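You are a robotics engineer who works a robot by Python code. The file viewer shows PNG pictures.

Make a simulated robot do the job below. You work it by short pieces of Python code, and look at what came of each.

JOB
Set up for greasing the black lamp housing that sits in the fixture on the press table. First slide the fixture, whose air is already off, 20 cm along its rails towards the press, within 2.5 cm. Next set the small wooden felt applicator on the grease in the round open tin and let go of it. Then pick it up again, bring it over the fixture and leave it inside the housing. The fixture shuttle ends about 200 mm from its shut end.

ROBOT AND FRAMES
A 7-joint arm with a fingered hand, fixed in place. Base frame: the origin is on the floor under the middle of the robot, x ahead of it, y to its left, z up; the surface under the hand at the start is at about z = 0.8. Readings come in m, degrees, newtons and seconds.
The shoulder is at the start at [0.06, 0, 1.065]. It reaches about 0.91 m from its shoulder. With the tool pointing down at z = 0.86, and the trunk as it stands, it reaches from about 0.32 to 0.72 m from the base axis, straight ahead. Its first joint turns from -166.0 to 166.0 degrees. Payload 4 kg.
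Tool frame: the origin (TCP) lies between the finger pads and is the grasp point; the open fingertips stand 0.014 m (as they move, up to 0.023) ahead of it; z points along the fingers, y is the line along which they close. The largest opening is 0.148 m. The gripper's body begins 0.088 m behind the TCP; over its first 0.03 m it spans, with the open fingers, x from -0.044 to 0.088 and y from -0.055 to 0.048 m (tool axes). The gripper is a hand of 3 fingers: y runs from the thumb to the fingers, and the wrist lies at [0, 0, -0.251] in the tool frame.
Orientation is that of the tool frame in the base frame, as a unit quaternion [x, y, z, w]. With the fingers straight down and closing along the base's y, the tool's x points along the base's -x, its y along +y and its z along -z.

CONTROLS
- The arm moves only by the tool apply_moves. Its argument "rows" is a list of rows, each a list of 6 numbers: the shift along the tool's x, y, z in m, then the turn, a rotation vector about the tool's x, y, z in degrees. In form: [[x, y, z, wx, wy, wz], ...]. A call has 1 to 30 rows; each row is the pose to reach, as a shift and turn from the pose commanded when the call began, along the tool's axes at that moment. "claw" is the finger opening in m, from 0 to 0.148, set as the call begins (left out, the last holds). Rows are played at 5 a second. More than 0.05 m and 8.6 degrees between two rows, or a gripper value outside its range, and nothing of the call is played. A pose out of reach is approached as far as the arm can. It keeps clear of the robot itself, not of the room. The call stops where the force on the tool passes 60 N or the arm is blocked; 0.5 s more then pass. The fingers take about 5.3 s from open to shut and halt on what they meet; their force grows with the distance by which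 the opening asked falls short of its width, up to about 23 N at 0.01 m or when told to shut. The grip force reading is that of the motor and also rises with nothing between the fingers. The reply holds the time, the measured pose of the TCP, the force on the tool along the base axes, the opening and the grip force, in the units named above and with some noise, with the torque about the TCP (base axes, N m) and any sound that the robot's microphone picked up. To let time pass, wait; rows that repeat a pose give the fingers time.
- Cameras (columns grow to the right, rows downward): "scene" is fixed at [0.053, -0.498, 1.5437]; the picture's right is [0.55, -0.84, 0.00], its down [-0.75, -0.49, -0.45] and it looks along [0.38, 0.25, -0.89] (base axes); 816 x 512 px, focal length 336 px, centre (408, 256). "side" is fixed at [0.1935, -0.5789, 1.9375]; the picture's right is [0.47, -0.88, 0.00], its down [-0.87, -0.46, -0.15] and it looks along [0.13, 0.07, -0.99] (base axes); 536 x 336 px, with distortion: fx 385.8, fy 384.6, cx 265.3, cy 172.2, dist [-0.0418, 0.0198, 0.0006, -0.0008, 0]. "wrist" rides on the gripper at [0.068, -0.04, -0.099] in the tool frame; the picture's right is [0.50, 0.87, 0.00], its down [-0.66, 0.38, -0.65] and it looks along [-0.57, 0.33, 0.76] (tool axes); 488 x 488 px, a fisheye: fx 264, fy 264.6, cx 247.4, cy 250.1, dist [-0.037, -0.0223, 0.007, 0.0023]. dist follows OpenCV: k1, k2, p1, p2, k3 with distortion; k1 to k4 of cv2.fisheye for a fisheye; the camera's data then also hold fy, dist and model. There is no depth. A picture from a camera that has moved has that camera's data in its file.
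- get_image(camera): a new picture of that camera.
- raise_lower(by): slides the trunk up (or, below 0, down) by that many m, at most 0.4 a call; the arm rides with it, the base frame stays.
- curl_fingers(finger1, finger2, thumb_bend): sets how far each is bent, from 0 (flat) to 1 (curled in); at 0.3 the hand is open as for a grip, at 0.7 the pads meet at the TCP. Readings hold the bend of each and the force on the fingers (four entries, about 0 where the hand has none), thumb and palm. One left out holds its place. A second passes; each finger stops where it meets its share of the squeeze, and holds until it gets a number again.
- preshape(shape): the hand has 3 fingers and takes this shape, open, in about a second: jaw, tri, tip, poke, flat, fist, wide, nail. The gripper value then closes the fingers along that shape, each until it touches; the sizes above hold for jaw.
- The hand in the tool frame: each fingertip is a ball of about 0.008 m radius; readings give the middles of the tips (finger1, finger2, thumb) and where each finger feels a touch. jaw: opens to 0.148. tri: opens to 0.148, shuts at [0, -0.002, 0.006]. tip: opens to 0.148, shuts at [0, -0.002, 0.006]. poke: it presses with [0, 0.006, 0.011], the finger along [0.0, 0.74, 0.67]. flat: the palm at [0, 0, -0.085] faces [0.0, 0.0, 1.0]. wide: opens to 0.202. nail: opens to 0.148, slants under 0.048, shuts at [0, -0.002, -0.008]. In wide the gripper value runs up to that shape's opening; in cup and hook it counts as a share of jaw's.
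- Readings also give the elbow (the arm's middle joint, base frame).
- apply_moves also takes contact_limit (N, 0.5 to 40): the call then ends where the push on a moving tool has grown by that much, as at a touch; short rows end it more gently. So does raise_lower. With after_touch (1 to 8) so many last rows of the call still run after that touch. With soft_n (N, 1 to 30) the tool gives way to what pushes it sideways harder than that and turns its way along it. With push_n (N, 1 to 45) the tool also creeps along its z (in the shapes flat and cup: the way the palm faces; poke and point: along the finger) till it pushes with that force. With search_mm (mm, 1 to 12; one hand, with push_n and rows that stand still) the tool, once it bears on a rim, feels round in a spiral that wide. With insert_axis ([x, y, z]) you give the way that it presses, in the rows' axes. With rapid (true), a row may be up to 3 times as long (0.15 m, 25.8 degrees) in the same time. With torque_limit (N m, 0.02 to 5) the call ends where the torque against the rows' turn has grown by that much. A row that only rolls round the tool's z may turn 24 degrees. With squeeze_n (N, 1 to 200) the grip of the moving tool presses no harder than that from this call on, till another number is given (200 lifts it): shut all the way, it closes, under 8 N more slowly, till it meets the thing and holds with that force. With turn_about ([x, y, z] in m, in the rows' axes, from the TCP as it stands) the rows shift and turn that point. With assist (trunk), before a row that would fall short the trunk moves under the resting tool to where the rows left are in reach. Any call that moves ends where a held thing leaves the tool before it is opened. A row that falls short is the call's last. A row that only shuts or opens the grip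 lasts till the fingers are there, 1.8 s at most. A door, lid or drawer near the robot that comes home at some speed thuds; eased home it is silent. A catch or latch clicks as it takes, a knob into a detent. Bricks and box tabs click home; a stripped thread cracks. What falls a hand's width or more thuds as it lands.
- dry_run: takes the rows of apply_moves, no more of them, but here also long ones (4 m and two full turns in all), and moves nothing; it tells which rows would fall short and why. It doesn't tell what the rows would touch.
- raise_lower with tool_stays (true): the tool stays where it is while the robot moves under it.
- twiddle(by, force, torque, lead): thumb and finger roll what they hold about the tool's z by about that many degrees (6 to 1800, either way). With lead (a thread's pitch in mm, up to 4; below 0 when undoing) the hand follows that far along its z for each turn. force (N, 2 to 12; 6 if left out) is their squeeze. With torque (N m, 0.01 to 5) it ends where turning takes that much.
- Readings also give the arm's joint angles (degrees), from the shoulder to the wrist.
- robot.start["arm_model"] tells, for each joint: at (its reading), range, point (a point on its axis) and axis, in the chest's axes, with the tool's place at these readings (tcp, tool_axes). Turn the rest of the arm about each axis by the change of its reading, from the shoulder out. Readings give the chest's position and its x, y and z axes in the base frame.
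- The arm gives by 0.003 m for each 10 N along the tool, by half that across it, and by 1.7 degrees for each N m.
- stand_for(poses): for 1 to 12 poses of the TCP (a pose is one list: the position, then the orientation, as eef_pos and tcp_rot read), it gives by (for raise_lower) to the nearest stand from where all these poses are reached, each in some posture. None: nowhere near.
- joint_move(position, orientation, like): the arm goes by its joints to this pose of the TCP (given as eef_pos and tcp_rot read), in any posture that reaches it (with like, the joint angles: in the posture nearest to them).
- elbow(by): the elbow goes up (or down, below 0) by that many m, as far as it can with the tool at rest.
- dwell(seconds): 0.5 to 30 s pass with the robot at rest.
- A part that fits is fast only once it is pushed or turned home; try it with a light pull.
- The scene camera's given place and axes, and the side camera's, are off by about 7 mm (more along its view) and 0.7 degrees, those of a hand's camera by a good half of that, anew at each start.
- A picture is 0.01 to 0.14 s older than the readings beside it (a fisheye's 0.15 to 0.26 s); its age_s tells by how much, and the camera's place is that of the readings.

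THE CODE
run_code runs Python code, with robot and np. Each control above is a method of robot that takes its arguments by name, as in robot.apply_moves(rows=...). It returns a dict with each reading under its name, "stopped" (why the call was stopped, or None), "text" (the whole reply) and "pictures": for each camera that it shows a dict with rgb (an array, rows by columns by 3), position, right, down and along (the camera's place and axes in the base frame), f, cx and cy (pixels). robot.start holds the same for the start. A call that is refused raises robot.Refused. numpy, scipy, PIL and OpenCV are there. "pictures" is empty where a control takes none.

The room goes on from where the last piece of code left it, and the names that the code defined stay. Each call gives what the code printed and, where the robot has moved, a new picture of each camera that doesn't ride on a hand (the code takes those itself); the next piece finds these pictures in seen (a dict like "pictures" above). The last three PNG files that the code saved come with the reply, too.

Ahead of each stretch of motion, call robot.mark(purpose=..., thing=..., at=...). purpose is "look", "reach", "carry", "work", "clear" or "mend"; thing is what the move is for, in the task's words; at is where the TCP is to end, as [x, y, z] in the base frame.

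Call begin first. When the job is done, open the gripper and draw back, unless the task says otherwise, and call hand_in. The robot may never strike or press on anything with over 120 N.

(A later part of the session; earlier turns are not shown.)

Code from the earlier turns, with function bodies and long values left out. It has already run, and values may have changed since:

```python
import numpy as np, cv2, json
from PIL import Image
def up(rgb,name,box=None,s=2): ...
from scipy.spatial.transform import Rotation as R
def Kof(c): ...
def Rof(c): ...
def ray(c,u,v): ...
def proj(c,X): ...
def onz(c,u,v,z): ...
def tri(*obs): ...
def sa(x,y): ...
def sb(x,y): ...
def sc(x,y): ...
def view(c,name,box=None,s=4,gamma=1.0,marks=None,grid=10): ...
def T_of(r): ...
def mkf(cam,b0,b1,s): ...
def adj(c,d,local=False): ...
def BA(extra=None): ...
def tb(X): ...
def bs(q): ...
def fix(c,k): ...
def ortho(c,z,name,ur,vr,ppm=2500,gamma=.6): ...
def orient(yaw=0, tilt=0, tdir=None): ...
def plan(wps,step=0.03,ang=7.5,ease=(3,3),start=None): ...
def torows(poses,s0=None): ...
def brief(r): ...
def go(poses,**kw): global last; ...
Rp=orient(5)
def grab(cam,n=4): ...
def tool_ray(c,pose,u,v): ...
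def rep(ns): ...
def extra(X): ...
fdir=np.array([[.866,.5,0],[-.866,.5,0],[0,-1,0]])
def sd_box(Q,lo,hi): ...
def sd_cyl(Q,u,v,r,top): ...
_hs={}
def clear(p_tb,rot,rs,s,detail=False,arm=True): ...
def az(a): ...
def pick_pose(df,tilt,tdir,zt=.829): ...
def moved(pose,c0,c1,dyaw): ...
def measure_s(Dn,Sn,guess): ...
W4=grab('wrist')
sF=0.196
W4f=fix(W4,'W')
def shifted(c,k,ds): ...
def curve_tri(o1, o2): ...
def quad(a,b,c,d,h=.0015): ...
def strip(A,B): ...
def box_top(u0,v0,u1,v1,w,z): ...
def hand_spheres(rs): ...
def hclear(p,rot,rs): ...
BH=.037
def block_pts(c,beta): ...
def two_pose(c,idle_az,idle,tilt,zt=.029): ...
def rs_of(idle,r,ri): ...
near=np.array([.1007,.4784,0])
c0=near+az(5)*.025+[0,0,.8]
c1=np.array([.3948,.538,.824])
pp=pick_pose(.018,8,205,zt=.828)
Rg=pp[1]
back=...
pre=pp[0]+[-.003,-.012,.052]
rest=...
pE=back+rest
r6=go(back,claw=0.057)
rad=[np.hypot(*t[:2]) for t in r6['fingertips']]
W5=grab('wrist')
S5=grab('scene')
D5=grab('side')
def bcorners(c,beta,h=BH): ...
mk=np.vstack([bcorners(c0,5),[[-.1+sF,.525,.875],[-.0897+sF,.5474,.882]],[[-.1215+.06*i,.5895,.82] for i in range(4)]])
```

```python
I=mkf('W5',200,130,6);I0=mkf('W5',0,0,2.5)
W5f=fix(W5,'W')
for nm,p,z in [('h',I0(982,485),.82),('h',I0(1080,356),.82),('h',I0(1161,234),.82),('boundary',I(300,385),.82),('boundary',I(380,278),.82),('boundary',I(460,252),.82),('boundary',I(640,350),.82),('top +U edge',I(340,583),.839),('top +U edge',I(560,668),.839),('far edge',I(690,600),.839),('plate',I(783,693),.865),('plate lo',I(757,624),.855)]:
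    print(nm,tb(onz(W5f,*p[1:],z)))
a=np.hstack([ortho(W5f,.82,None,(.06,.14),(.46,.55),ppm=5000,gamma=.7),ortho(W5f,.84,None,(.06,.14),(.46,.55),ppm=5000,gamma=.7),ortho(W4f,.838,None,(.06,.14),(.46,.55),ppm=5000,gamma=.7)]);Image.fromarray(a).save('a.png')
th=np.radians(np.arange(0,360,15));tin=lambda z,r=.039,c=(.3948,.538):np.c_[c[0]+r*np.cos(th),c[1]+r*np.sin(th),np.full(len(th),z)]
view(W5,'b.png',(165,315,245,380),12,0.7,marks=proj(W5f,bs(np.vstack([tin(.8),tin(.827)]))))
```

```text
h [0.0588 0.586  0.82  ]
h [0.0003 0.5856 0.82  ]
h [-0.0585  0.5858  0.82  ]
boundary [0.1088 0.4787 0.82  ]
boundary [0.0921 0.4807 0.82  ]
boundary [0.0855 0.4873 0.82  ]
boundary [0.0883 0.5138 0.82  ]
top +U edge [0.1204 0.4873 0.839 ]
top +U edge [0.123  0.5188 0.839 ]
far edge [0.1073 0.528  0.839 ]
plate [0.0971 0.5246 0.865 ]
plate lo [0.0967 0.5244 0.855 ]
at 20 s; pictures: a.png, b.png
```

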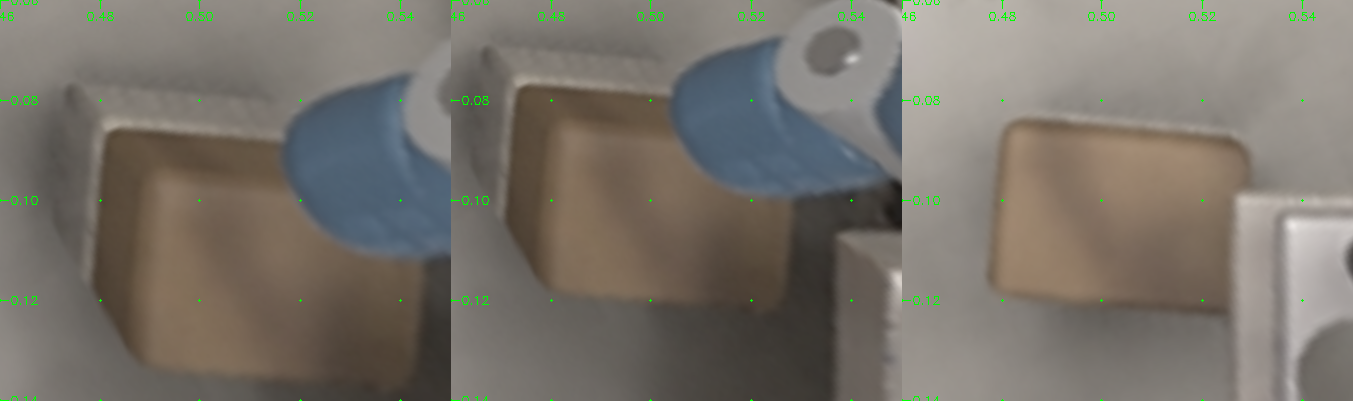

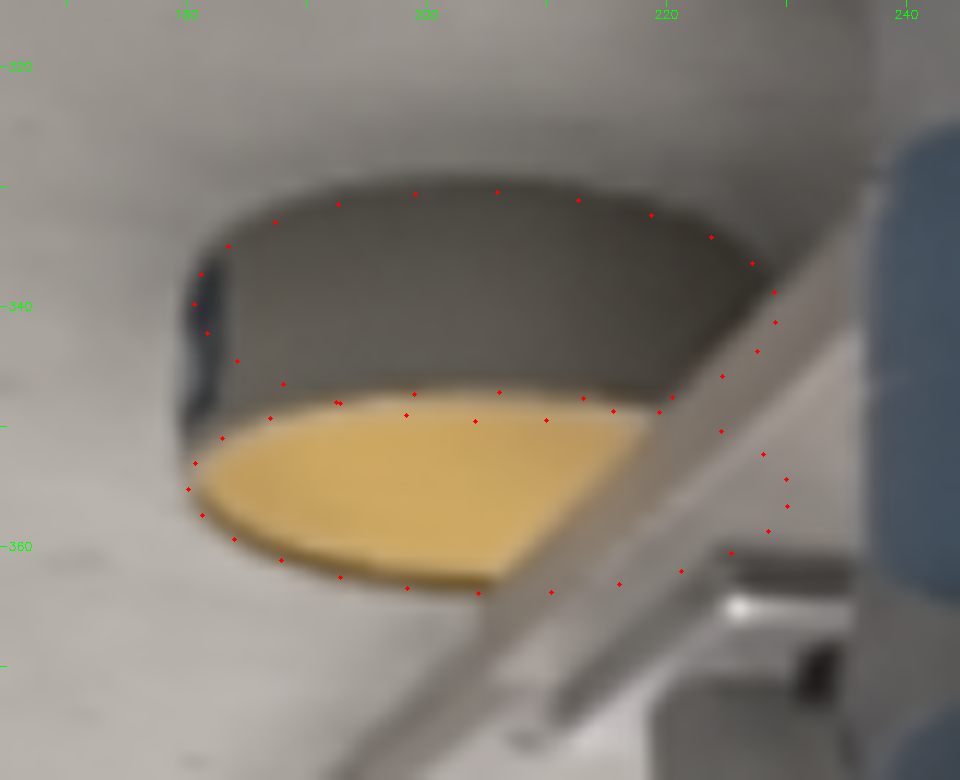

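```python
BH=.04
import inspect
def clear(p_tb,rot,rs,s=sF,detail=False,blk=None,hous=True):
    key=tuple(np.round(rs,4))
    if key not in _hs:_hs[key]=hand_spheres(rs)
    S,N=_hs[key]
    if blk is not None: S=np.vstack([S,np.c_[blk,np.zeros(len(blk))]]);N=np.r_[N,['blk']*len(blk)]
    Q=np.array(p_tb)+tb(rot.apply(S[:,:3]));rad=S[:,3]
    wq=np.array(p_tb)+tb(rot.apply([0,0,-.251]));d=np.array([-.042,.042,wq[2]+.15])-wq;d/=np.linalg.norm(d)
    Q=np.vstack([Q,[wq+d*t for t in np.arange(.03,.31,.03)]]);rad=np.r_[rad,np.linspace(.035,.05,10)];N=np.r_[N,['arm']*10]
    O={'plate':sd_box(Q,[-.100+s,.5245,.854],[.157+s,1.04,.866]),
       'footNT':sd_box(Q,[-.098+s,.531,.86],[-.042+s,.558,.878]),'footNL':sd_box(Q,[.099+s,.531,.86],[.155+s,.558,.876]),
       'bolt':sd_cyl(Q,.147+s,.5473,.0045,.883),
       'postNT':sd_cyl(Q,-.070+s,.5447,.009,1.05),'postNL':sd_cyl(Q,.1273+s,.5445,.009,1.05),
       'block':sd_box(Q,[-.008+s,.576,.87],[.104+s,.598,.936]),
       'rod':sd_cyl(Q,.448,.435,.011,2),'frame':sd_box(Q,[.372,.30,.8],[.9,.348,2])}
    if hous:O['housing']=sd_box(Q,[-.06+s,.61,.87],[.10+s,1.0,1.02])
    out={k:(float((v-rad).min()),str(N[np.argmin(v-rad)])) for k,v in O.items()}
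    if detail: return {k:(round(v[0],4),v[1]) for k,v in out.items() if v[0]<.03}
    return min(v[0] for v in out.values())
pp=pick_pose(.019,8,205,zt=.830);print(pp[0],clear(*pp,[.036]*3,sF,True))
pF=plan([(bs(pp[0]+[0,-.003,.022]),Rg),(bs(pp[0]),Rg)],step=.014,ease=(1,2));print(len(pF),[round(clear(tb(p),r,[.036]*3),4) for p,r in pF])
robot.mark(purpose='reach',thing='felt applicator',at=bs(pp[0]).tolist())
r8=go(pF)
if not r8['stopped'] and np.linalg.norm(r8['wrist_force'])<3 and max(r8['finger forces'])<.6:
    W6=grab('wrist')
    r9=go([pF[-1]],claw=0.0,squeeze_n=8)
W7=grab('wrist')
view(W7,'a.png',None,2.5,0.7,marks=proj(fix(W7,'W'),bs(bcorners(c0,5,.04))),grid=20)
```

```text
[0.1008 0.482  0.834 ] {'plate': (0.0133, 'f2'), 'footNT': (0.0177, 'f2'), 'postNT': (0.0229, 'body')}
6 [0.0308, 0.0247, 0.0202, 0.0164, 0.0143, 0.0133]
t 21.3 stopped None | pos tb [0.1001 0.4829 0.8329] cmd tb [0.1008 0.482  0.834 ] rot err [0.15 0.18 0.1 ] F tb [-0.  -0.1 -0.2]
t: 21.3
eef_pos: [0.2707, -0.4122, 0.8329]
tcp_rot: [0.937, 0.342, -0.001, 0.068]
wrist_force: [-0.1, 0.1, -0.2]
ft_torque: [-0.01, 0.01, -0.03]
grip_width: 0.0565
grasp_force: 0.0
shape: jaw
bend: [0.54, 0.55, 0.55]
finger forces: [0.1, 0.1, 0.0, 0.1, 0.1, 0.0]
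fingertips: [[0.0329, 0.0182, 0.0058], [-0.032, 0.0178, 0.0061], [0.0005, -0.0357, 0.006]]
joint angles: [50.3, 33.9, -14.8, 112.1, 15.2, 27.9, -25.0]
elbow: [0.1939, -0.1734, 1.3259]
joints allow a turn about the tool's z of: [240.0, -210.0]
trunk travel left (down, up): [-0.5, 0.09]
chest position: [-0.0001, -0.0009, 1.0631]
chest axes: [[1.0, 0.0, -0.0001], [0.0, 1.0, 0.0001], [0.0001, -0.0001, 1.0]]
t 23.6 stopped None | pos tb [0.1001 0.4829 0.8331] cmd tb [0.1008 0.482  0.834 ] rot err [ 0.04  0.14 -0.01] F tb [ 0.1 -0.4 -0.7]
t: 23.6
eef_pos: [0.2707, -0.4122, 0.8331]
tcp_rot: [0.937, 0.341, -0.001, 0.069]
wrist_force: [-0.4, 0.2, -0.7]
mean force: [-0.02, -0.1, 0.0]
ft_torque: [0.0, -0.02, 0.06]
grip_width: 0.0226
grasp_force: 7.5
shape: jaw
bend: [0.6, 0.6, 0.68]
finger forces: [6.6, 6.4, 0.0, 0.0, 5.7, 0.0]
fingertips: [[0.0228, 0.0132, 0.0066], [-0.0228, 0.0123, 0.0065], [-0.0008, -0.0103, 0.0049]]
touch: [[0.0174, 0.0116, 0.0055], [-0.0175, 0.0139, 0.0057], [0.0001, -0.0045, 0.0066]]
joint angles: [50.3, 33.9, -14.8, 112.1, 15.2, 27.9, -25.1]
elbow: [0.1902, -0.1746, 1.3263]
joints allow a turn about the tool's z of: [240.0, -210.0]
trunk travel left (down, up): [-0.5, 0.09]
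chest position: [-0.0002, -0.0009, 1.0631]
chest axes: [[1.0, 0.0, 0.0], [0.0, 1.0, 0.0001], [0.0, -0.0001, 1.0]]
at 24 s; pictures: scene, side, a.png
```

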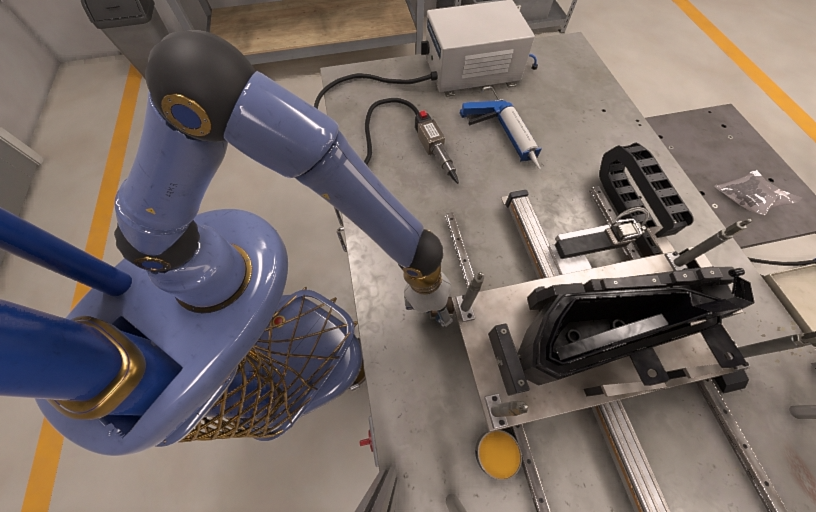

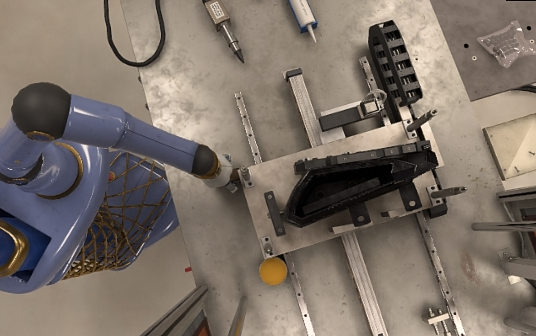

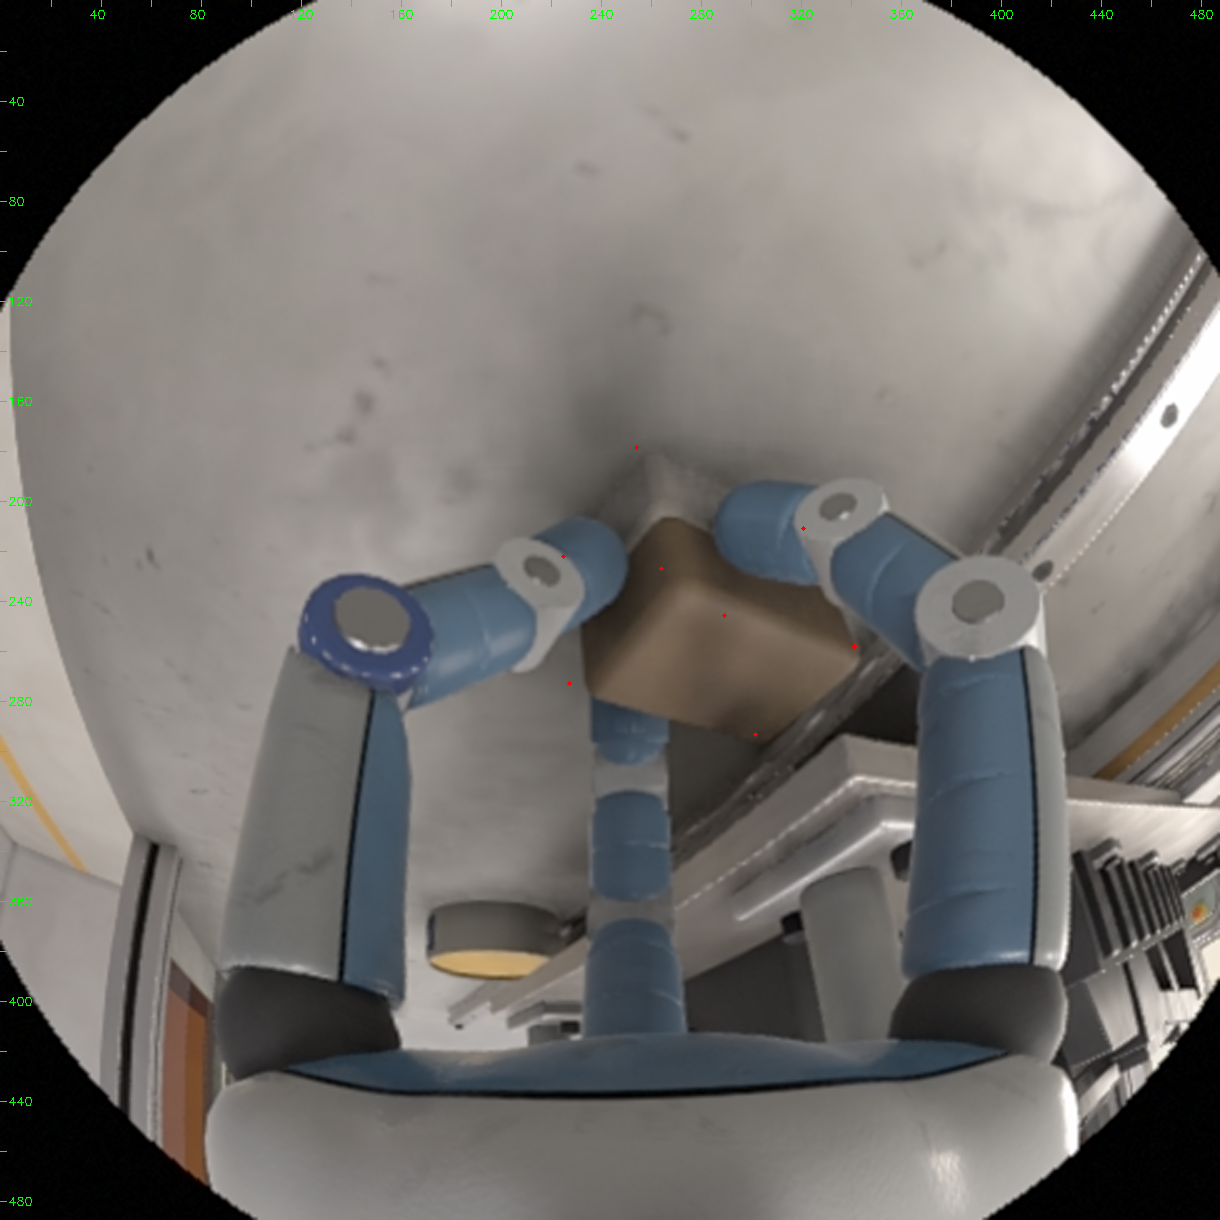

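```python
from scipy.optimize import minimize
c0=np.array([.1029,.5036,.8])
def blk_in_tool(pose,c,beta):
    C=bcorners(c,beta,.04);P_=[C[i]*(1-t)+C[j]*t for i,j in [(0,1),(1,2),(2,3),(3,0),(4,5),(5,6),(6,7),(7,4),(0,4),(1,5),(2,6),(3,7)] for t in np.linspace(0,1,6)]
    return pose[1].inv().apply(bs(np.array(P_)-pose[0]))
blk=blk_in_tool(pp,c0,5);rh=[.027,.027,.0105]
for cc1 in [(.3948,.538),(.398,.538),(.3975,.5355),(.3975,.5405)]:
  for beta in [-50,-45,-40,-35]:
    c1=np.array([*cc1,.825]);pt=moved(pp,c0,c1,beta-5)
    print(cc1,beta,clear(*pt,[.035,.035,.035],detail=True,blk=blk),'||',[round(clear(*two_pose(c1,beta-90,0,t,.031),rs_of(0,.044,.082)),4) for t in (0,5,8)])
```

```text
(0.3948, 0.538) -50 {'plate': (0.0114, 'blk'), 'footNL': (0.0134, 'blk'), 'bolt': (0.0179, 'blk'), 'rod': (0.0087, 'wrist'), 'frame': (0.0243, 'arm')} || [0.0043, 0.0041, 0.0036]
(0.3948, 0.538) -45 {'plate': (0.0117, 'blk'), 'footNL': (0.0137, 'blk'), 'bolt': (0.0176, 'blk'), 'rod': (0.0075, 'wrist'), 'frame': (0.0254, 'arm')} || [0.0035, 0.0077, 0.0081]
(0.3948, 0.538) -40 {'plate': (0.0099, 'f1'), 'footNL': (0.014, 'f1'), 'bolt': (0.0179, 'blk'), 'postNL': (0.0274, 'f1'), 'rod': (0.0071, 'wrist'), 'frame': (0.0271, 'arm')} || [0.0023, 0.0071, 0.0111]
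(0.3948, 0.538) -35 {'plate': (0.0067, 'f1'), 'footNL': (0.0104, 'f1'), 'bolt': (0.0187, 'blk'), 'postNL': (0.0226, 'f1'), 'rod': (0.0075, 'wrist'), 'frame': (0.0293, 'arm')} || [0.0007, 0.0067, 0.0103]
(0.398, 0.538) -50 {'plate': (0.0146, 'blk'), 'footNL': (0.0166, 'blk'), 'bolt': (0.021, 'blk'), 'rod': (0.0076, 'arm'), 'frame': (0.0225, 'arm')} || [0.0039, 0.0013, 0.0012]
(0.398, 0.538) -45 {'plate': (0.0149, 'blk'), 'footNL': (0.0169, 'blk'), 'bolt': (0.0208, 'blk'), 'rod': (0.0064, 'wrist'), 'frame': (0.0234, 'arm')} || [0.0066, 0.0071, 0.0055]
(0.398, 0.538) -40 {'plate': (0.0123, 'f1'), 'footNL': (0.0158, 'f1'), 'bolt': (0.0211, 'blk'), 'postNL': (0.0293, 'f1'), 'rod': (0.0057, 'wrist'), 'frame': (0.025, 'arm')} || [0.0052, 0.0103, 0.011]
(0.398, 0.538) -35 {'plate': (0.0092, 'f1'), 'footNL': (0.0121, 'f1'), 'bolt': (0.0219, 'blk'), 'postNL': (0.0245, 'f1'), 'rod': (0.0059, 'wrist'), 'frame': (0.0271, 'arm')} || [0.0038, 0.0097, 0.0134]
(0.3975, 0.5355) -50 {'plate': (0.0141, 'blk'), 'footNL': (0.0161, 'blk'), 'bolt': (0.0213, 'blk'), 'rod': (0.0056, 'wrist'), 'frame': (0.0215, 'arm')} || [0.0037, 0.0005, -0.0001]
(0.3975, 0.5355) -45 {'plate': (0.0144, 'blk'), 'footNL': (0.0164, 'blk'), 'bolt': (0.0208, 'blk'), 'rod': (0.0042, 'wrist'), 'frame': (0.0225, 'arm')} || [0.0068, 0.0066, 0.0045]
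(0.3975, 0.5355) -40 {'plate': (0.0135, 'f1'), 'footNL': (0.017, 'blk'), 'bolt': (0.0208, 'blk'), 'rod': (0.0037, 'wrist'), 'frame': (0.0242, 'arm')} || [0.0059, 0.0102, 0.0104]
(0.3975, 0.5355) -35 {'plate': (0.0103, 'f1'), 'footNL': (0.0139, 'f1'), 'bolt': (0.0214, 'blk'), 'postNL': (0.0262, 'f1'), 'rod': (0.004, 'wrist'), 'frame': (0.0265, 'arm')} || [0.0039, 0.0101, 0.0134]
(0.3975, 0.5405) -50 {'plate': (0.0141, 'blk'), 'footNL': (0.0161, 'blk'), 'bolt': (0.02, 'blk'), 'rod': (0.0096, 'arm'), 'frame': (0.0241, 'arm')} || [0.0052, 0.0032, 0.0034]
(0.3975, 0.5405) -45 {'plate': (0.0137, 'f1'), 'footNL': (0.0164, 'blk'), 'bolt': (0.02, 'blk'), 'rod': (0.0089, 'wrist'), 'frame': (0.0249, 'arm')} || [0.0057, 0.0087, 0.0073]
(0.3975, 0.5405) -40 {'plate': (0.0106, 'f1'), 'footNL': (0.0135, 'f1'), 'bolt': (0.0205, 'blk'), 'postNL': (0.027, 'f1'), 'rod': (0.0082, 'wrist'), 'frame': (0.0264, 'arm')} || [0.0038, 0.0097, 0.0126]
(0.3975, 0.5405) -35 {'plate': (0.0076, 'f1'), 'footNL': (0.0099, 'f1'), 'bolt': (0.0216, 'blk'), 'postNL': (0.0222, 'f1'), 'rod': (0.0083, 'wrist'), 'frame': (0.0284, 'arm')} || [0.003, 0.0086, 0.0127]
at 24 s; pictures: none, as the robot has not moved
```

```python
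S7=grab('scene');D7=grab('side')
rodl=bs(np.array([[.448,.435,z] for z in np.arange(.8,1.3,.04)]))
p9,R9=T_of(r9);wq=p9+R9.apply([0,0,-.251])
def ring_about(c,ctr,r):
    d=ctr-c['position'];d/=np.linalg.norm(d);a=np.cross(d,[0,1,0]);a/=np.linalg.norm(a);b=np.cross(d,a)
    return np.array([ctr+r*(np.cos(t)*a+np.sin(t)*b) for t in th])
Df=fix(D7,'D');Sf=fix(S7,'S')
view(D7,'a.png',(170,130,300,336),6,0.7,marks=proj(Df,np.vstack([rodl,ring_about(Df,wq,.042)])))
view(S7,'b.png',(370,220,530,512),4,0.7,marks=proj(Sf,np.vstack([rodl[:3],ring_about(Sf,wq,.042)])))
view(W4,'c.png',(0,220,160,420),5,0.7,marks=proj(fix(W4,'W'),rodl))
```

```text
at 24 s; pictures: a.png, b.png, c.png
```

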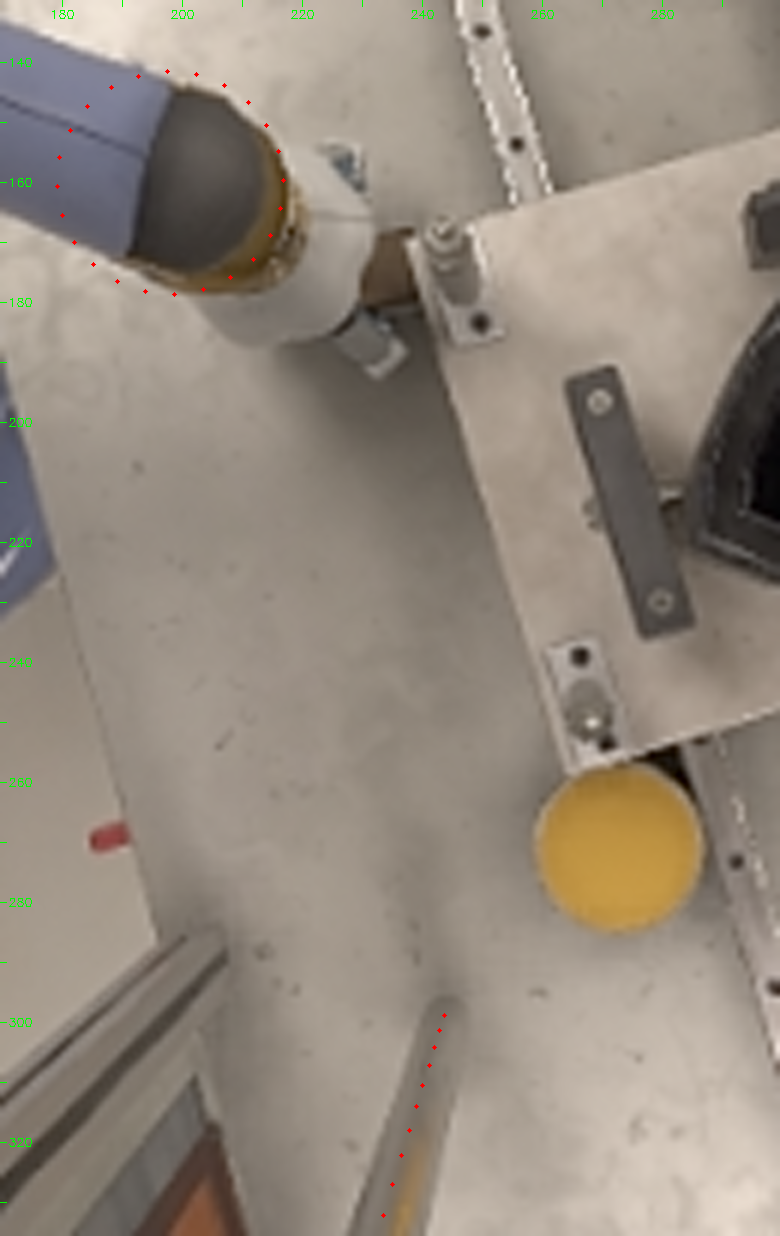

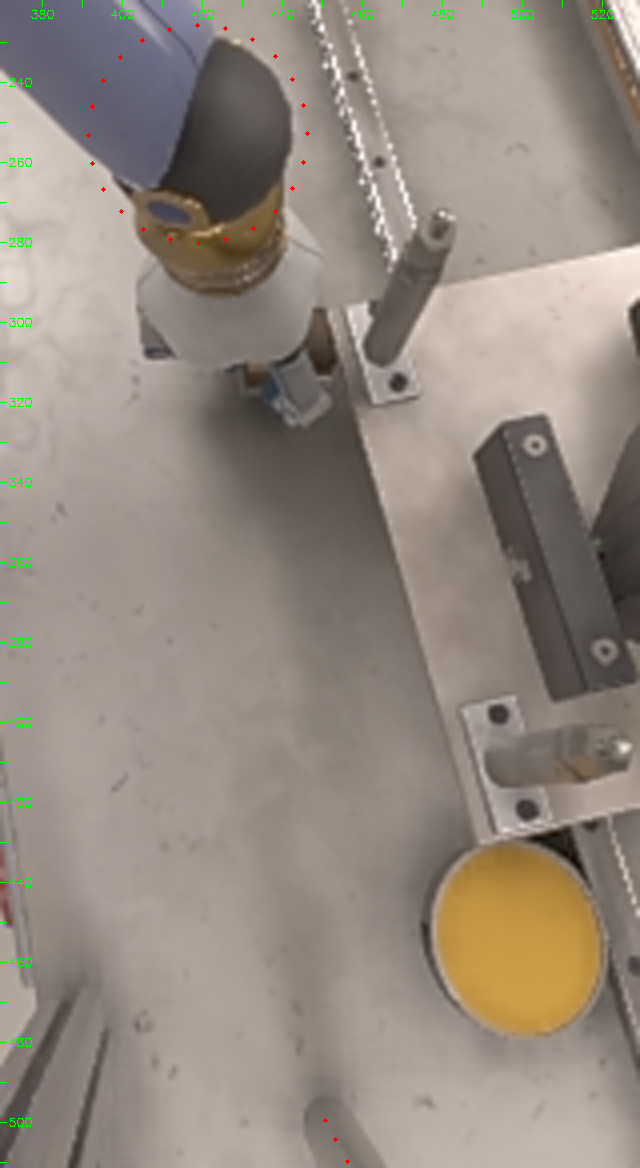

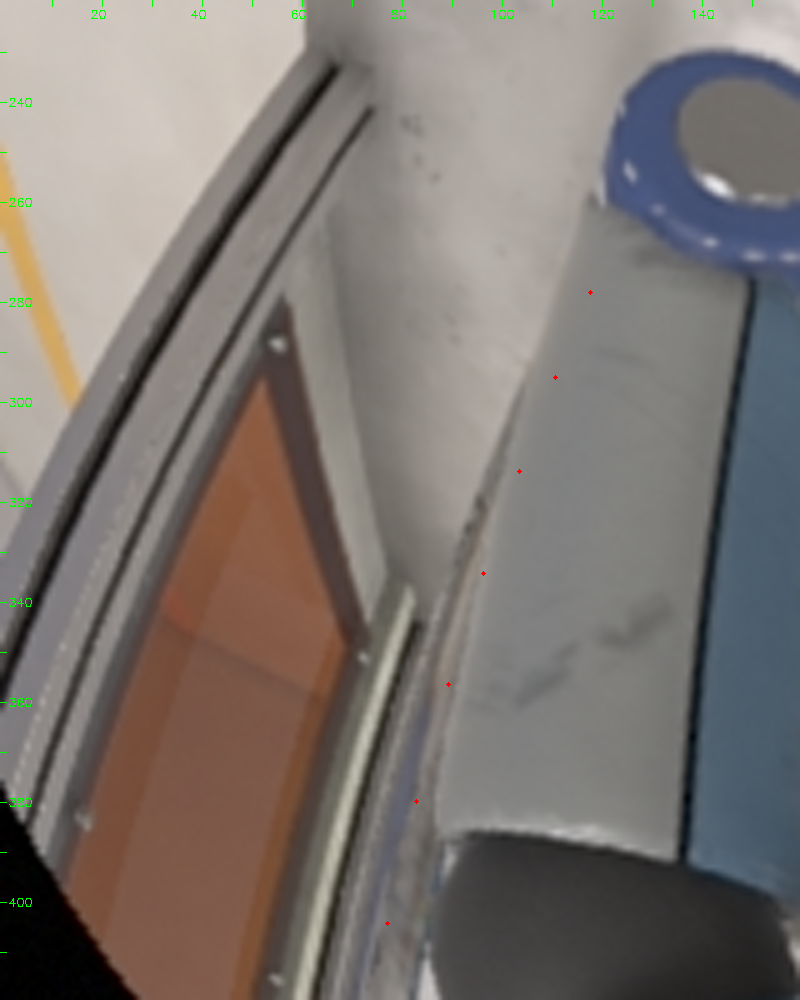

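```python
beta=-41;c1=np.array([.3965,.5388,.825])
ctool=pp[1].inv().apply(bs(c0-pp[0]))
def held(c,b,tilt=8,tdir=200):
    rot=orient(b,tilt,b+tdir);return np.array(c)-tb(rot.apply(ctool)),rot
pt=held(c1,beta,6);print(pt[0],clear(*pt,[.035]*3,detail=True,blk=blk))
def mkpath(x):
    w=[held([.1020,.490,.807],5),held([.115,.478,.83],5),held([.20,.472,.868],-2,7),held([x[0],x[1],.875],x[2],x[3]),held([x[4],x[5],.868],x[6],x[7]),held([.3955,.534,.853],beta+1,6),held([*c1[:2],.840],beta,6)]
    return plan([(bs(p),r) for p,r in w],step=.02,ang=6,ease=(2,3))
def sc_(x):
    P_=mkpath(x);c=np.array([clear(tb(p),r,rh,blk=blk) for p,r in P_]);return P_,c
x0=np.array([.31,.478,-18,4,.378,.508,-34,3])
pG,c=sc_(x0)
for (p,r),k in zip(pG,c): print(tb(p),clear(tb(p),r,rh,blk=blk,detail=True))
print(len(pG));print(robot.dry_run(rows=torows(pG))['text'])
```

```text
[0.4101 0.5234 0.8597] {'plate': (0.0102, 'f1'), 'footNL': (0.0132, 'f1'), 'bolt': (0.0189, 'blk'), 'postNL': (0.0261, 'f1'), 'rod': (0.016, 'th')}
[0.1001 0.4761 0.8363] {'plate': (0.0119, 'blk'), 'footNT': (0.0195, 'blk'), 'postNT': (0.015, 'blk')}
[0.1003 0.4661 0.8437] {'plate': (0.012, 'blk'), 'footNT': (0.0207, 'blk'), 'postNT': (0.0249, 'blk')}
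[0.1085 0.458  0.8588] {'plate': (0.0185, 'blk'), 'footNT': (0.0251, 'blk')}
[0.122  0.4549 0.8717] {'plate': (0.0216, 'blk'), 'footNT': (0.0281, 'blk')}
[0.1381 0.4533 0.8818] {'plate': (0.0236, 'blk')}
[0.1553 0.4521 0.8899] {'plate': (0.0252, 'blk')}
[0.1733 0.4514 0.8963] {'plate': (0.0266, 'blk')}
[0.1918 0.451  0.9009] {'plate': (0.027, 'blk')}
[0.2106 0.451  0.9036] {'plate': (0.0268, 'blk')}
[0.2296 0.4516 0.9056] {'plate': (0.0261, 'blk')}
[0.2486 0.4526 0.9073] {'plate': (0.0252, 'blk')}
[0.2676 0.4541 0.9087] {'plate': (0.0238, 'blk')}
[0.2865 0.456  0.9097] {'plate': (0.0222, 'blk'), 'footNL': (0.0276, 'blk')}
[0.3054 0.4583 0.9103] {'plate': (0.0201, 'blk'), 'footNL': (0.0253, 'blk'), 'postNL': (0.0297, 'blk')}
[0.3243 0.4612 0.9103] {'plate': (0.0174, 'blk'), 'footNL': (0.0224, 'blk'), 'postNL': (0.0242, 'blk')}
[0.3425 0.4667 0.9095] {'plate': (0.0122, 'blk'), 'footNL': (0.017, 'blk'), 'bolt': (0.0283, 'blk'), 'postNL': (0.0233, 'blk')}
[0.36   0.4743 0.9082] {'plate': (0.0058, 'blk'), 'footNL': (0.0104, 'blk'), 'bolt': (0.0234, 'blk'), 'postNL': (0.0233, 'blk')}
[0.3764 0.4837 0.9061] {'plate': (0.0045, 'blk'), 'footNL': (0.0099, 'blk'), 'bolt': (0.0236, 'blk'), 'postNL': (0.0235, 'blk'), 'rod': (0.0226, 'body')}
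[0.3915 0.4949 0.903 ] {'plate': (0.004, 'blk'), 'footNL': (0.0091, 'blk'), 'bolt': (0.0222, 'blk'), 'postNL': (0.0253, 'blk'), 'rod': (0.0156, 'th')}
[0.4031 0.5084 0.8964] {'plate': (0.0084, 'blk'), 'footNL': (0.0101, 'blk'), 'bolt': (0.0179, 'blk'), 'postNL': (0.0297, 'blk'), 'rod': (0.0125, 'wrist')}
[0.4088 0.5183 0.8879] {'plate': (0.0129, 'blk'), 'footNL': (0.0147, 'blk'), 'bolt': (0.0186, 'blk'), 'rod': (0.013, 'wrist')}
[0.4099 0.5222 0.8793] {'plate': (0.0136, 'blk'), 'footNL': (0.0154, 'blk'), 'bolt': (0.0189, 'blk'), 'postNL': (0.0289, 'f1'), 'rod': (0.0159, 'wrist')}
[0.4101 0.5234 0.8747] {'plate': (0.0136, 'blk'), 'footNL': (0.0155, 'blk'), 'bolt': (0.0189, 'blk'), 'postNL': (0.0282, 'f1'), 'rod': (0.017, 'wrist')}
23
every row is in reach
fingertips at the last pose, as now bent (base frame): [[0.095, -0.638, 0.869], [0.092, -0.684, 0.87], [0.071, -0.66, 0.868]]
at 24 s; pictures: scene, side
```

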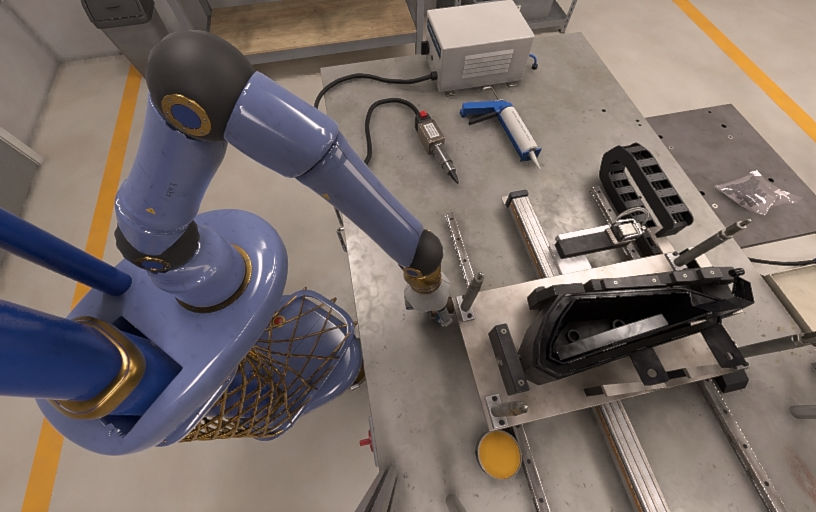

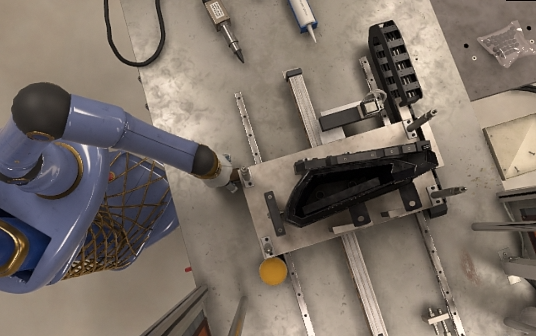

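```python
w=[held([.1020,.490,.807],5),held([.115,.478,.83],5),held([.20,.472,.875],-2,7),held([.31,.478,.89],-18,4),held([.378,.509,.882],-34,2),held([.3955,.535,.858],beta+1,5),held([*c1[:2],.838],beta,6)]
pG=plan([(bs(p),r) for p,r in w],step=.02,ang=6,ease=(2,4))
cs=[round(clear(tb(p),r,rh,blk=blk),4) for p,r in pG];print(len(pG),cs)
assert min(cs)>.011
robot.mark(purpose='carry',thing='felt applicator',at=bs(pt[0]).tolist())
r10=go(pG)
W8=grab('wrist');S8=grab('scene');D8=grab('side')
p,r=T_of(r10);bc=p+r.apply(pp[1].inv().apply(bs(bcorners(c0,5,.04)-pp[0])))
view(W8,'a.png',None,2.5,0.7,marks=proj(fix(W8,'W'),np.vstack([bs(tin(.828)),bc])),grid=20)
view(D8,'b.png',(190,210,330,336),7,0.7)
```

```text
24 [0.0118, 0.0121, 0.0187, 0.0217, 0.0236, 0.0252, 0.0266, 0.0277, 0.0286, 0.0294, 0.0299, 0.0301, 0.0297, 0.028, 0.024, 0.0197, 0.0133, 0.0113, 0.0089, 0.0091, 0.0126, 0.0134, 0.0136, 0.0136]
Traceback (most recent call last):
  File "code30", line 5, in <module>
    assert min(cs)>.011
           ^^^^^^^^^^^^
AssertionError
at 24 s; pictures: none, as the robot has not moved
```

```python
w=[held([.1020,.490,.807],5),held([.115,.478,.83],5),held([.20,.472,.88],-2,7),held([.31,.480,.90],-18,4),held([.380,.512,.893],-34,2),held([.396,.536,.866],beta+1,5),held([*c1[:2],.838],beta,6)]
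pG=plan([(bs(p),r) for p,r in w],step=.02,ang=6,ease=(2,4))
cs=[round(clear(tb(p),r,rh,blk=blk),4) for p,r in pG];print(len(pG),cs)
assert min(cs)>.011
robot.mark(purpose='carry',thing='felt applicator',at=bs(pt[0]).tolist())
r10=go(pG)
W8=grab('wrist');S8=grab('scene');D8=grab('side')
p,r=T_of(r10);bc=p+r.apply(pp[1].inv().apply(bs(bcorners(c0,5,.04)-pp[0])))
view(W8,'a.png',None,2.5,0.7,marks=proj(fix(W8,'W'),np.vstack([bs(tin(.828)),bc])),grid=20)
view(D8,'b.png',(190,210,330,336),7,0.7)
```

```text
25 [0.0119, 0.012, 0.0186, 0.0215, 0.0234, 0.0251, 0.0265, 0.0286, 0.0306, 0.0325, 0.0342, 0.0355, 0.0334, 0.0307, 0.0235, 0.0209, 0.0206, 0.02, 0.0177, 0.0123, 0.014, 0.0137, 0.0136, 0.0136, 0.0136]
t 29.1 stopped None | pos tb [0.4115 0.5239 0.8725] cmd tb [0.4101 0.5234 0.8727] rot err [-0.09  0.29 -0.15] F tb [ 0.1  0.6 -0.3]
t: 29.1
eef_pos: [0.0795, -0.6614, 0.8725]
tcp_rot: [0.731, 0.68, 0.018, 0.047]
wrist_force: [0.4, -0.5, -0.3]
ft_torque: [0.01, -0.01, -0.01]
grip_width: 0.0226
grasp_force: 8.1
shape: jaw
bend: [0.6, 0.6, 0.68]
finger forces: [8.6, 8.5, 0.1, 0.0, 4.0, 0.1]
fingertips: [[0.0228, 0.0132, 0.0066], [-0.0228, 0.013, 0.0044], [-0.0008, -0.0103, 0.0049]]
touch: [[0.0168, 0.0129, 0.0061], [-0.0181, 0.0127, 0.0049], [0.0001, -0.0041, 0.0061]]
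joint angles: [88.6, 68.1, -5.5, 34.5, 10.7, 75.2, -89.0]
elbow: [0.062, -0.3235, 1.155]
joints allow a turn about the tool's z of: [270.0, -90.0]
trunk travel left (down, up): [-0.5, 0.09]
chest position: [-0.0002, -0.001, 1.0631]
chest axes: [[1.0, 0.0, 0.0], [0.0, 1.0, 0.0002], [0.0, -0.0002, 1.0]]
at 29 s; pictures: scene, side, a.png, b.png
```

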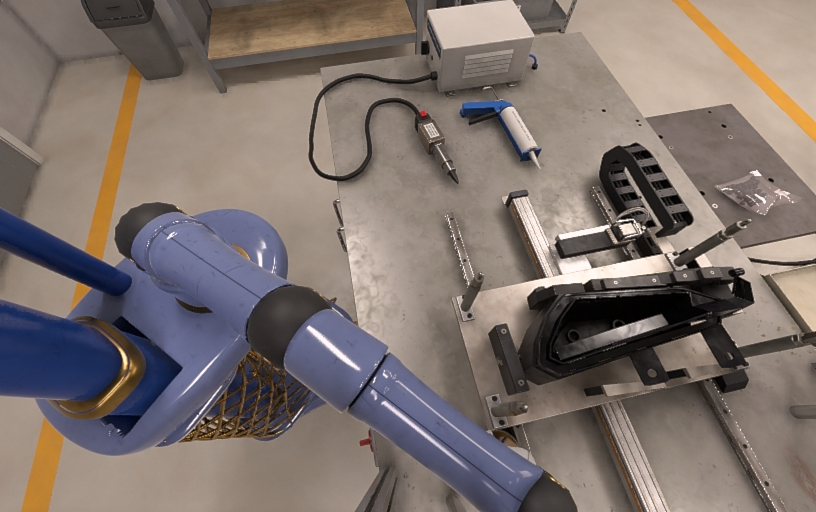

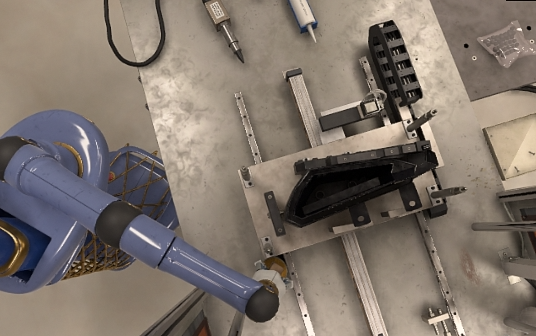

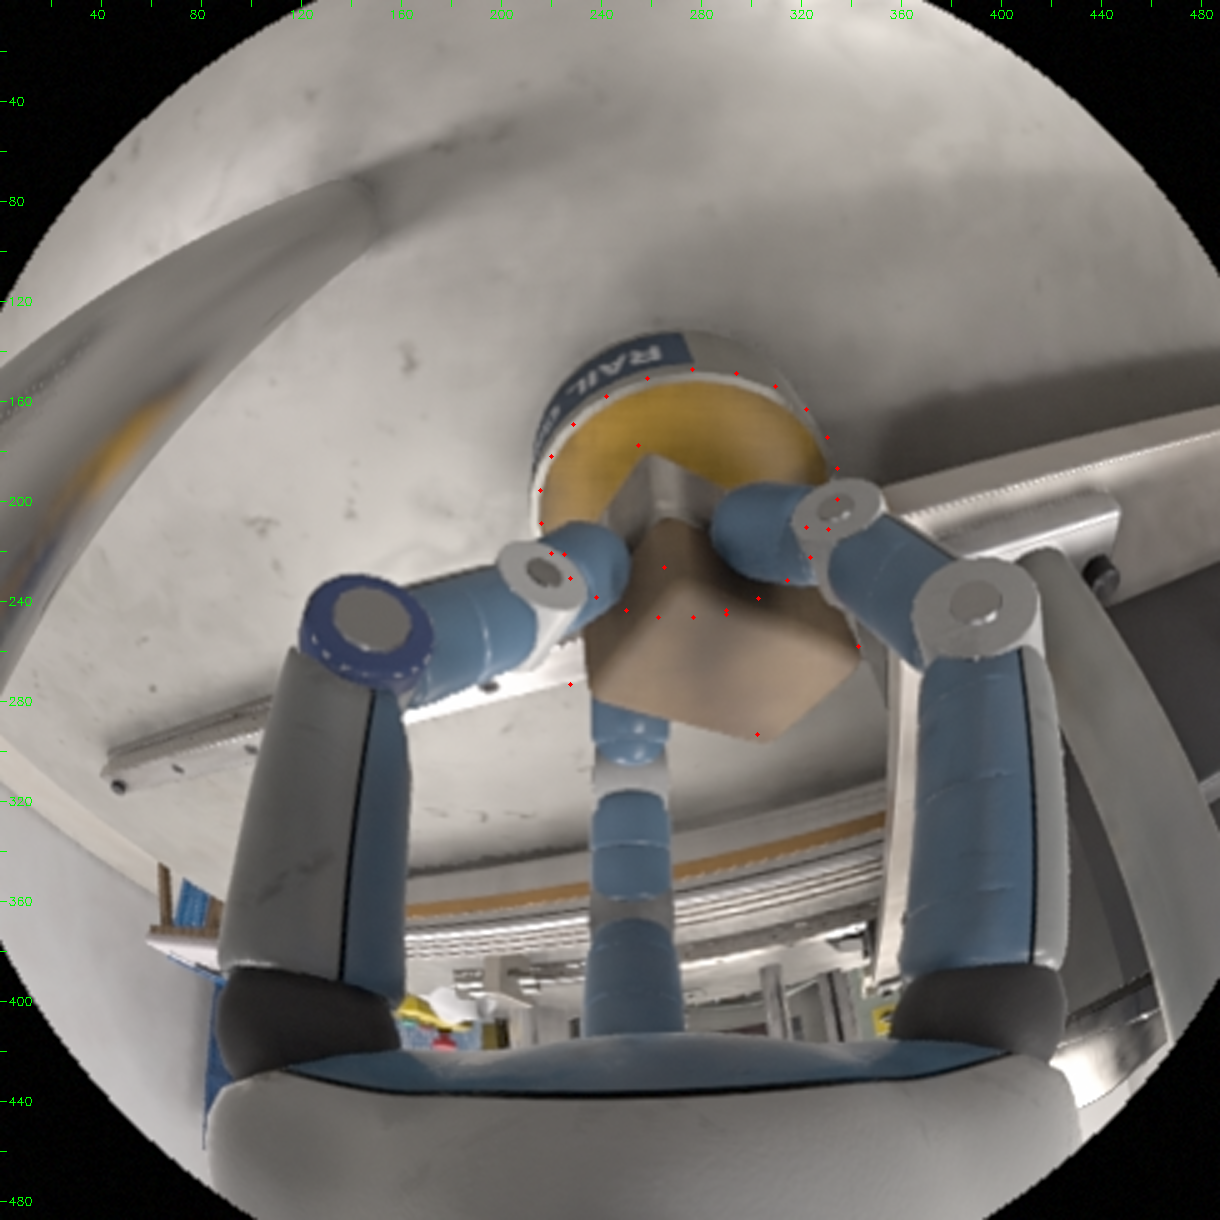

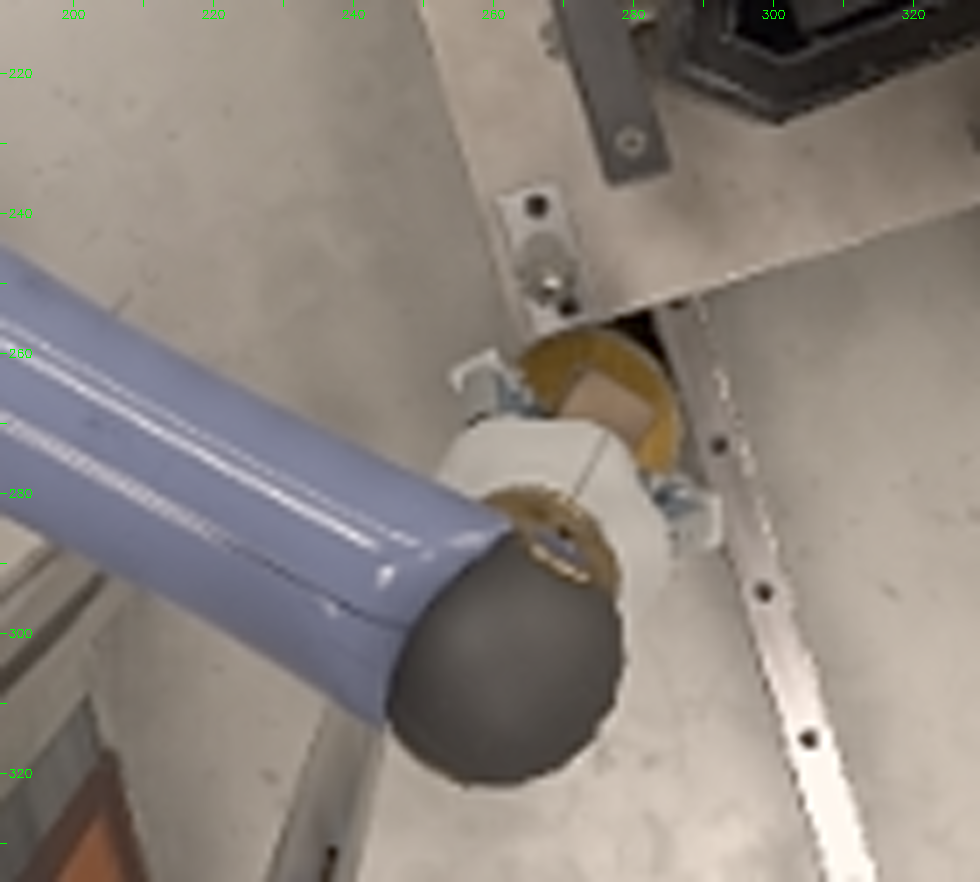

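```python
am=robot.start['arm_model']
def fk(q):
    Rm=R.identity();t=np.zeros(3)
    for a,p,q0,qq in zip(am['axis'],am['point'],am['at'],q):
        r=R.from_rotvec(np.array(a)/np.linalg.norm(a)*np.radians(qq-q0));tt=np.array(p)-r.apply(p)
        t=t+Rm.apply(tt);Rm=Rm*r
    return Rm.apply(am['tcp'])+t,Rm*R.from_matrix(np.array(am['tool_axes']).T)
for e in [2,10,15,20,25,30,34.5]:
    q=list(r10['joint angles']);q[3]=e;p,r=fk(q);print(e,np.linalg.norm(p+r.apply([0,0,-.251])-[.06,0,0]))
def reach(p,rot,zs=1.063): return np.linalg.norm(bs(p)+rot.apply([0,0,-.251])-[.06,-.001,zs])
def g2(c,b,ta,tl,zt=.029,off=0.0):
    # ta: lean toward the thumb end (b+180); tl: lean away from the idle finger (b+90)
    t=np.hypot(ta,tl);d=b+np.degrees(np.arctan2(tl,-ta)) if t>0 else 0
    rot=orient(b-30,t,d);mid=-fdir[0]*.018+[0,0,.006]
    return np.array(c)+az(b+90)*off+[0,0,zt]-tb(rot.apply(mid)),rot
c1=np.array([.397,.5388,.825])
for b in [-48,-44,-41,-37]:
    for ta in [0,4,8,12]:
        print(b,ta,[(tl,round(clear(*g2(c1,b,ta,tl),rs_of(0,.044,.082)),4),round(reach(*g2(c1,b,ta,tl)),3)) for tl in (-4,0,3)],clear(*g2(c1,b,ta,0),rs_of(0,.044,.082),detail=True))
```

```text
2 0.6611229862647965
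10 0.6638143258758455
15 0.6638549605753146
20 0.6626324131669455
25 0.6601490136350007
30 0.6564094950148704
34.5 0.6519757877997019
-48 0 [(-4, 0.0044, np.float64(0.628)), (0, 0.0066, np.float64(0.646)), (3, 0.0055, np.float64(0.659))] {'plate': (0.0078, 'f2'), 'footNL': (0.0143, 'f2'), 'bolt': (0.0222, 'f2'), 'postNL': (0.0066, 'body'), 'rod': (0.0076, 'cam')}
-48 4 [(-4, 0.0054, np.float64(0.628)), (0, 0.0009, np.float64(0.646)), (3, -0.0017, np.float64(0.659))] {'plate': (0.009, 'f2'), 'footNL': (0.0144, 'f2'), 'bolt': (0.0222, 'f2'), 'postNL': (0.013, 'body'), 'rod': (0.0009, 'cam')}
-48 8 [(-4, 0.0003, np.float64(0.628)), (0, -0.005, np.float64(0.646)), (3, -0.0083, np.float64(0.66))] {'plate': (0.01, 'f2'), 'footNL': (0.0145, 'f2'), 'bolt': (0.0223, 'f2'), 'postNL': (0.0198, 'body'), 'rod': (-0.005, 'cam')}
-48 12 [(-4, -0.0038, np.float64(0.629)), (0, -0.0098, np.float64(0.647)), (3, -0.0139, np.float64(0.66))] {'plate': (0.0109, 'f2'), 'footNL': (0.0147, 'f2'), 'bolt': (0.0224, 'f2'), 'postNL': (0.0269, 'body'), 'rod': (-0.0098, 'cam'), 'frame': (0.0249, 'arm')}
-44 0 [(-4, 0.002, np.float64(0.628)), (0, 0.006, np.float64(0.646)), (3, 0.0083, np.float64(0.659))] {'plate': (0.0102, 'f2'), 'footNL': (0.0171, 'f2'), 'bolt': (0.0248, 'f2'), 'postNL': (0.006, 'body'), 'rod': (0.0137, 'cam')}
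-44 4 [(-4, 0.0089, np.float64(0.627)), (0, 0.0075, np.float64(0.645)), (3, 0.0041, np.float64(0.658))] {'plate': (0.0113, 'f2'), 'footNL': (0.0171, 'f2'), 'bolt': (0.0249, 'f2'), 'postNL': (0.0117, 'body'), 'rod': (0.0075, 'cam')}
-44 8 [(-4, 0.0079, np.float64(0.626)), (0, 0.0022, np.float64(0.644)), (3, -0.0018, np.float64(0.657))] {'plate': (0.0122, 'f2'), 'footNL': (0.0171, 'f2'), 'bolt': (0.0249, 'f2'), 'postNL': (0.0181, 'body'), 'rod': (0.0022, 'cam')}
-44 12 [(-4, 0.0038, np.float64(0.625)), (0, -0.0021, np.float64(0.643)), (3, -0.0066, np.float64(0.657))] {'plate': (0.0129, 'f2'), 'footNL': (0.0172, 'f2'), 'bolt': (0.025, 'f2'), 'postNL': (0.0248, 'body'), 'rod': (-0.0021, 'cam'), 'frame': (0.0264, 'arm')}
-41 0 [(-4, 0.0008, np.float64(0.628)), (0, 0.0048, np.float64(0.646)), (3, 0.0076, np.float64(0.659))] {'plate': (0.0121, 'f2'), 'footNL': (0.0191, 'f2'), 'bolt': (0.0269, 'f2'), 'postNL': (0.0048, 'body'), 'rod': (0.0184, 'cam')}
-41 4 [(-4, 0.0074, np.float64(0.626)), (0, 0.0111, np.float64(0.644)), (3, 0.0088, np.float64(0.657))] {'plate': (0.0131, 'f2'), 'footNL': (0.0191, 'f2'), 'bolt': (0.0269, 'f2'), 'postNL': (0.0111, 'body'), 'rod': (0.0126, 'cam')}
-41 8 [(-4, 0.0134, np.float64(0.624)), (0, 0.0077, np.float64(0.642)), (3, 0.0034, np.float64(0.655))] {'plate': (0.0139, 'f2'), 'footNL': (0.019, 'f2'), 'bolt': (0.0269, 'f2'), 'postNL': (0.017, 'body'), 'rod': (0.0077, 'cam')}
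-41 12 [(-4, 0.0059, np.float64(0.623)), (0, 0.0037, np.float64(0.641)), (3, -0.001, np.float64(0.654))] {'plate': (0.0146, 'f2'), 'footNL': (0.0191, 'f2'), 'bolt': (0.0269, 'f2'), 'postNL': (0.0235, 'body'), 'rod': (0.0037, 'cam'), 'frame': (0.0277, 'arm')}
-37 0 [(-4, -0.0003, np.float64(0.629)), (0, 0.0036, np.float64(0.646)), (3, 0.0074, np.float64(0.659))] {'plate': (0.0147, 'f2'), 'footNL': (0.0219, 'f2'), 'bolt': (0.0295, 'f2'), 'postNL': (0.0036, 'body'), 'rod': (0.0248, 'cam')}
-37 4 [(-4, 0.0061, np.float64(0.625)), (0, 0.0094, np.float64(0.643)), (3, 0.0124, np.float64(0.656))] {'plate': (0.0156, 'f2'), 'footNL': (0.0218, 'f2'), 'bolt': (0.0295, 'f2'), 'postNL': (0.0094, 'body'), 'rod': (0.0195, 'cam')}
-37 8 [(-4, 0.0119, np.float64(0.622)), (0, 0.015, np.float64(0.64)), (3, 0.0104, np.float64(0.653))] {'plate': (0.0163, 'f2'), 'footNL': (0.0217, 'f2'), 'bolt': (0.0295, 'f2'), 'postNL': (0.0157, 'body'), 'rod': (0.015, 'cam')}
-37 12 [(-4, 0.0089, np.float64(0.619)), (0, 0.0073, np.float64(0.637)), (3, 0.0066, np.float64(0.65))] {'plate': (0.0168, 'f2'), 'footNL': (0.0217, 'f2'), 'bolt': (0.0296, 'f2'), 'postNL': (0.0219, 'body'), 'rod': (0.0073, 'wrist'), 'frame': (0.0294, 'arm')}
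at 29 s; pictures: none, as the robot has not moved
```

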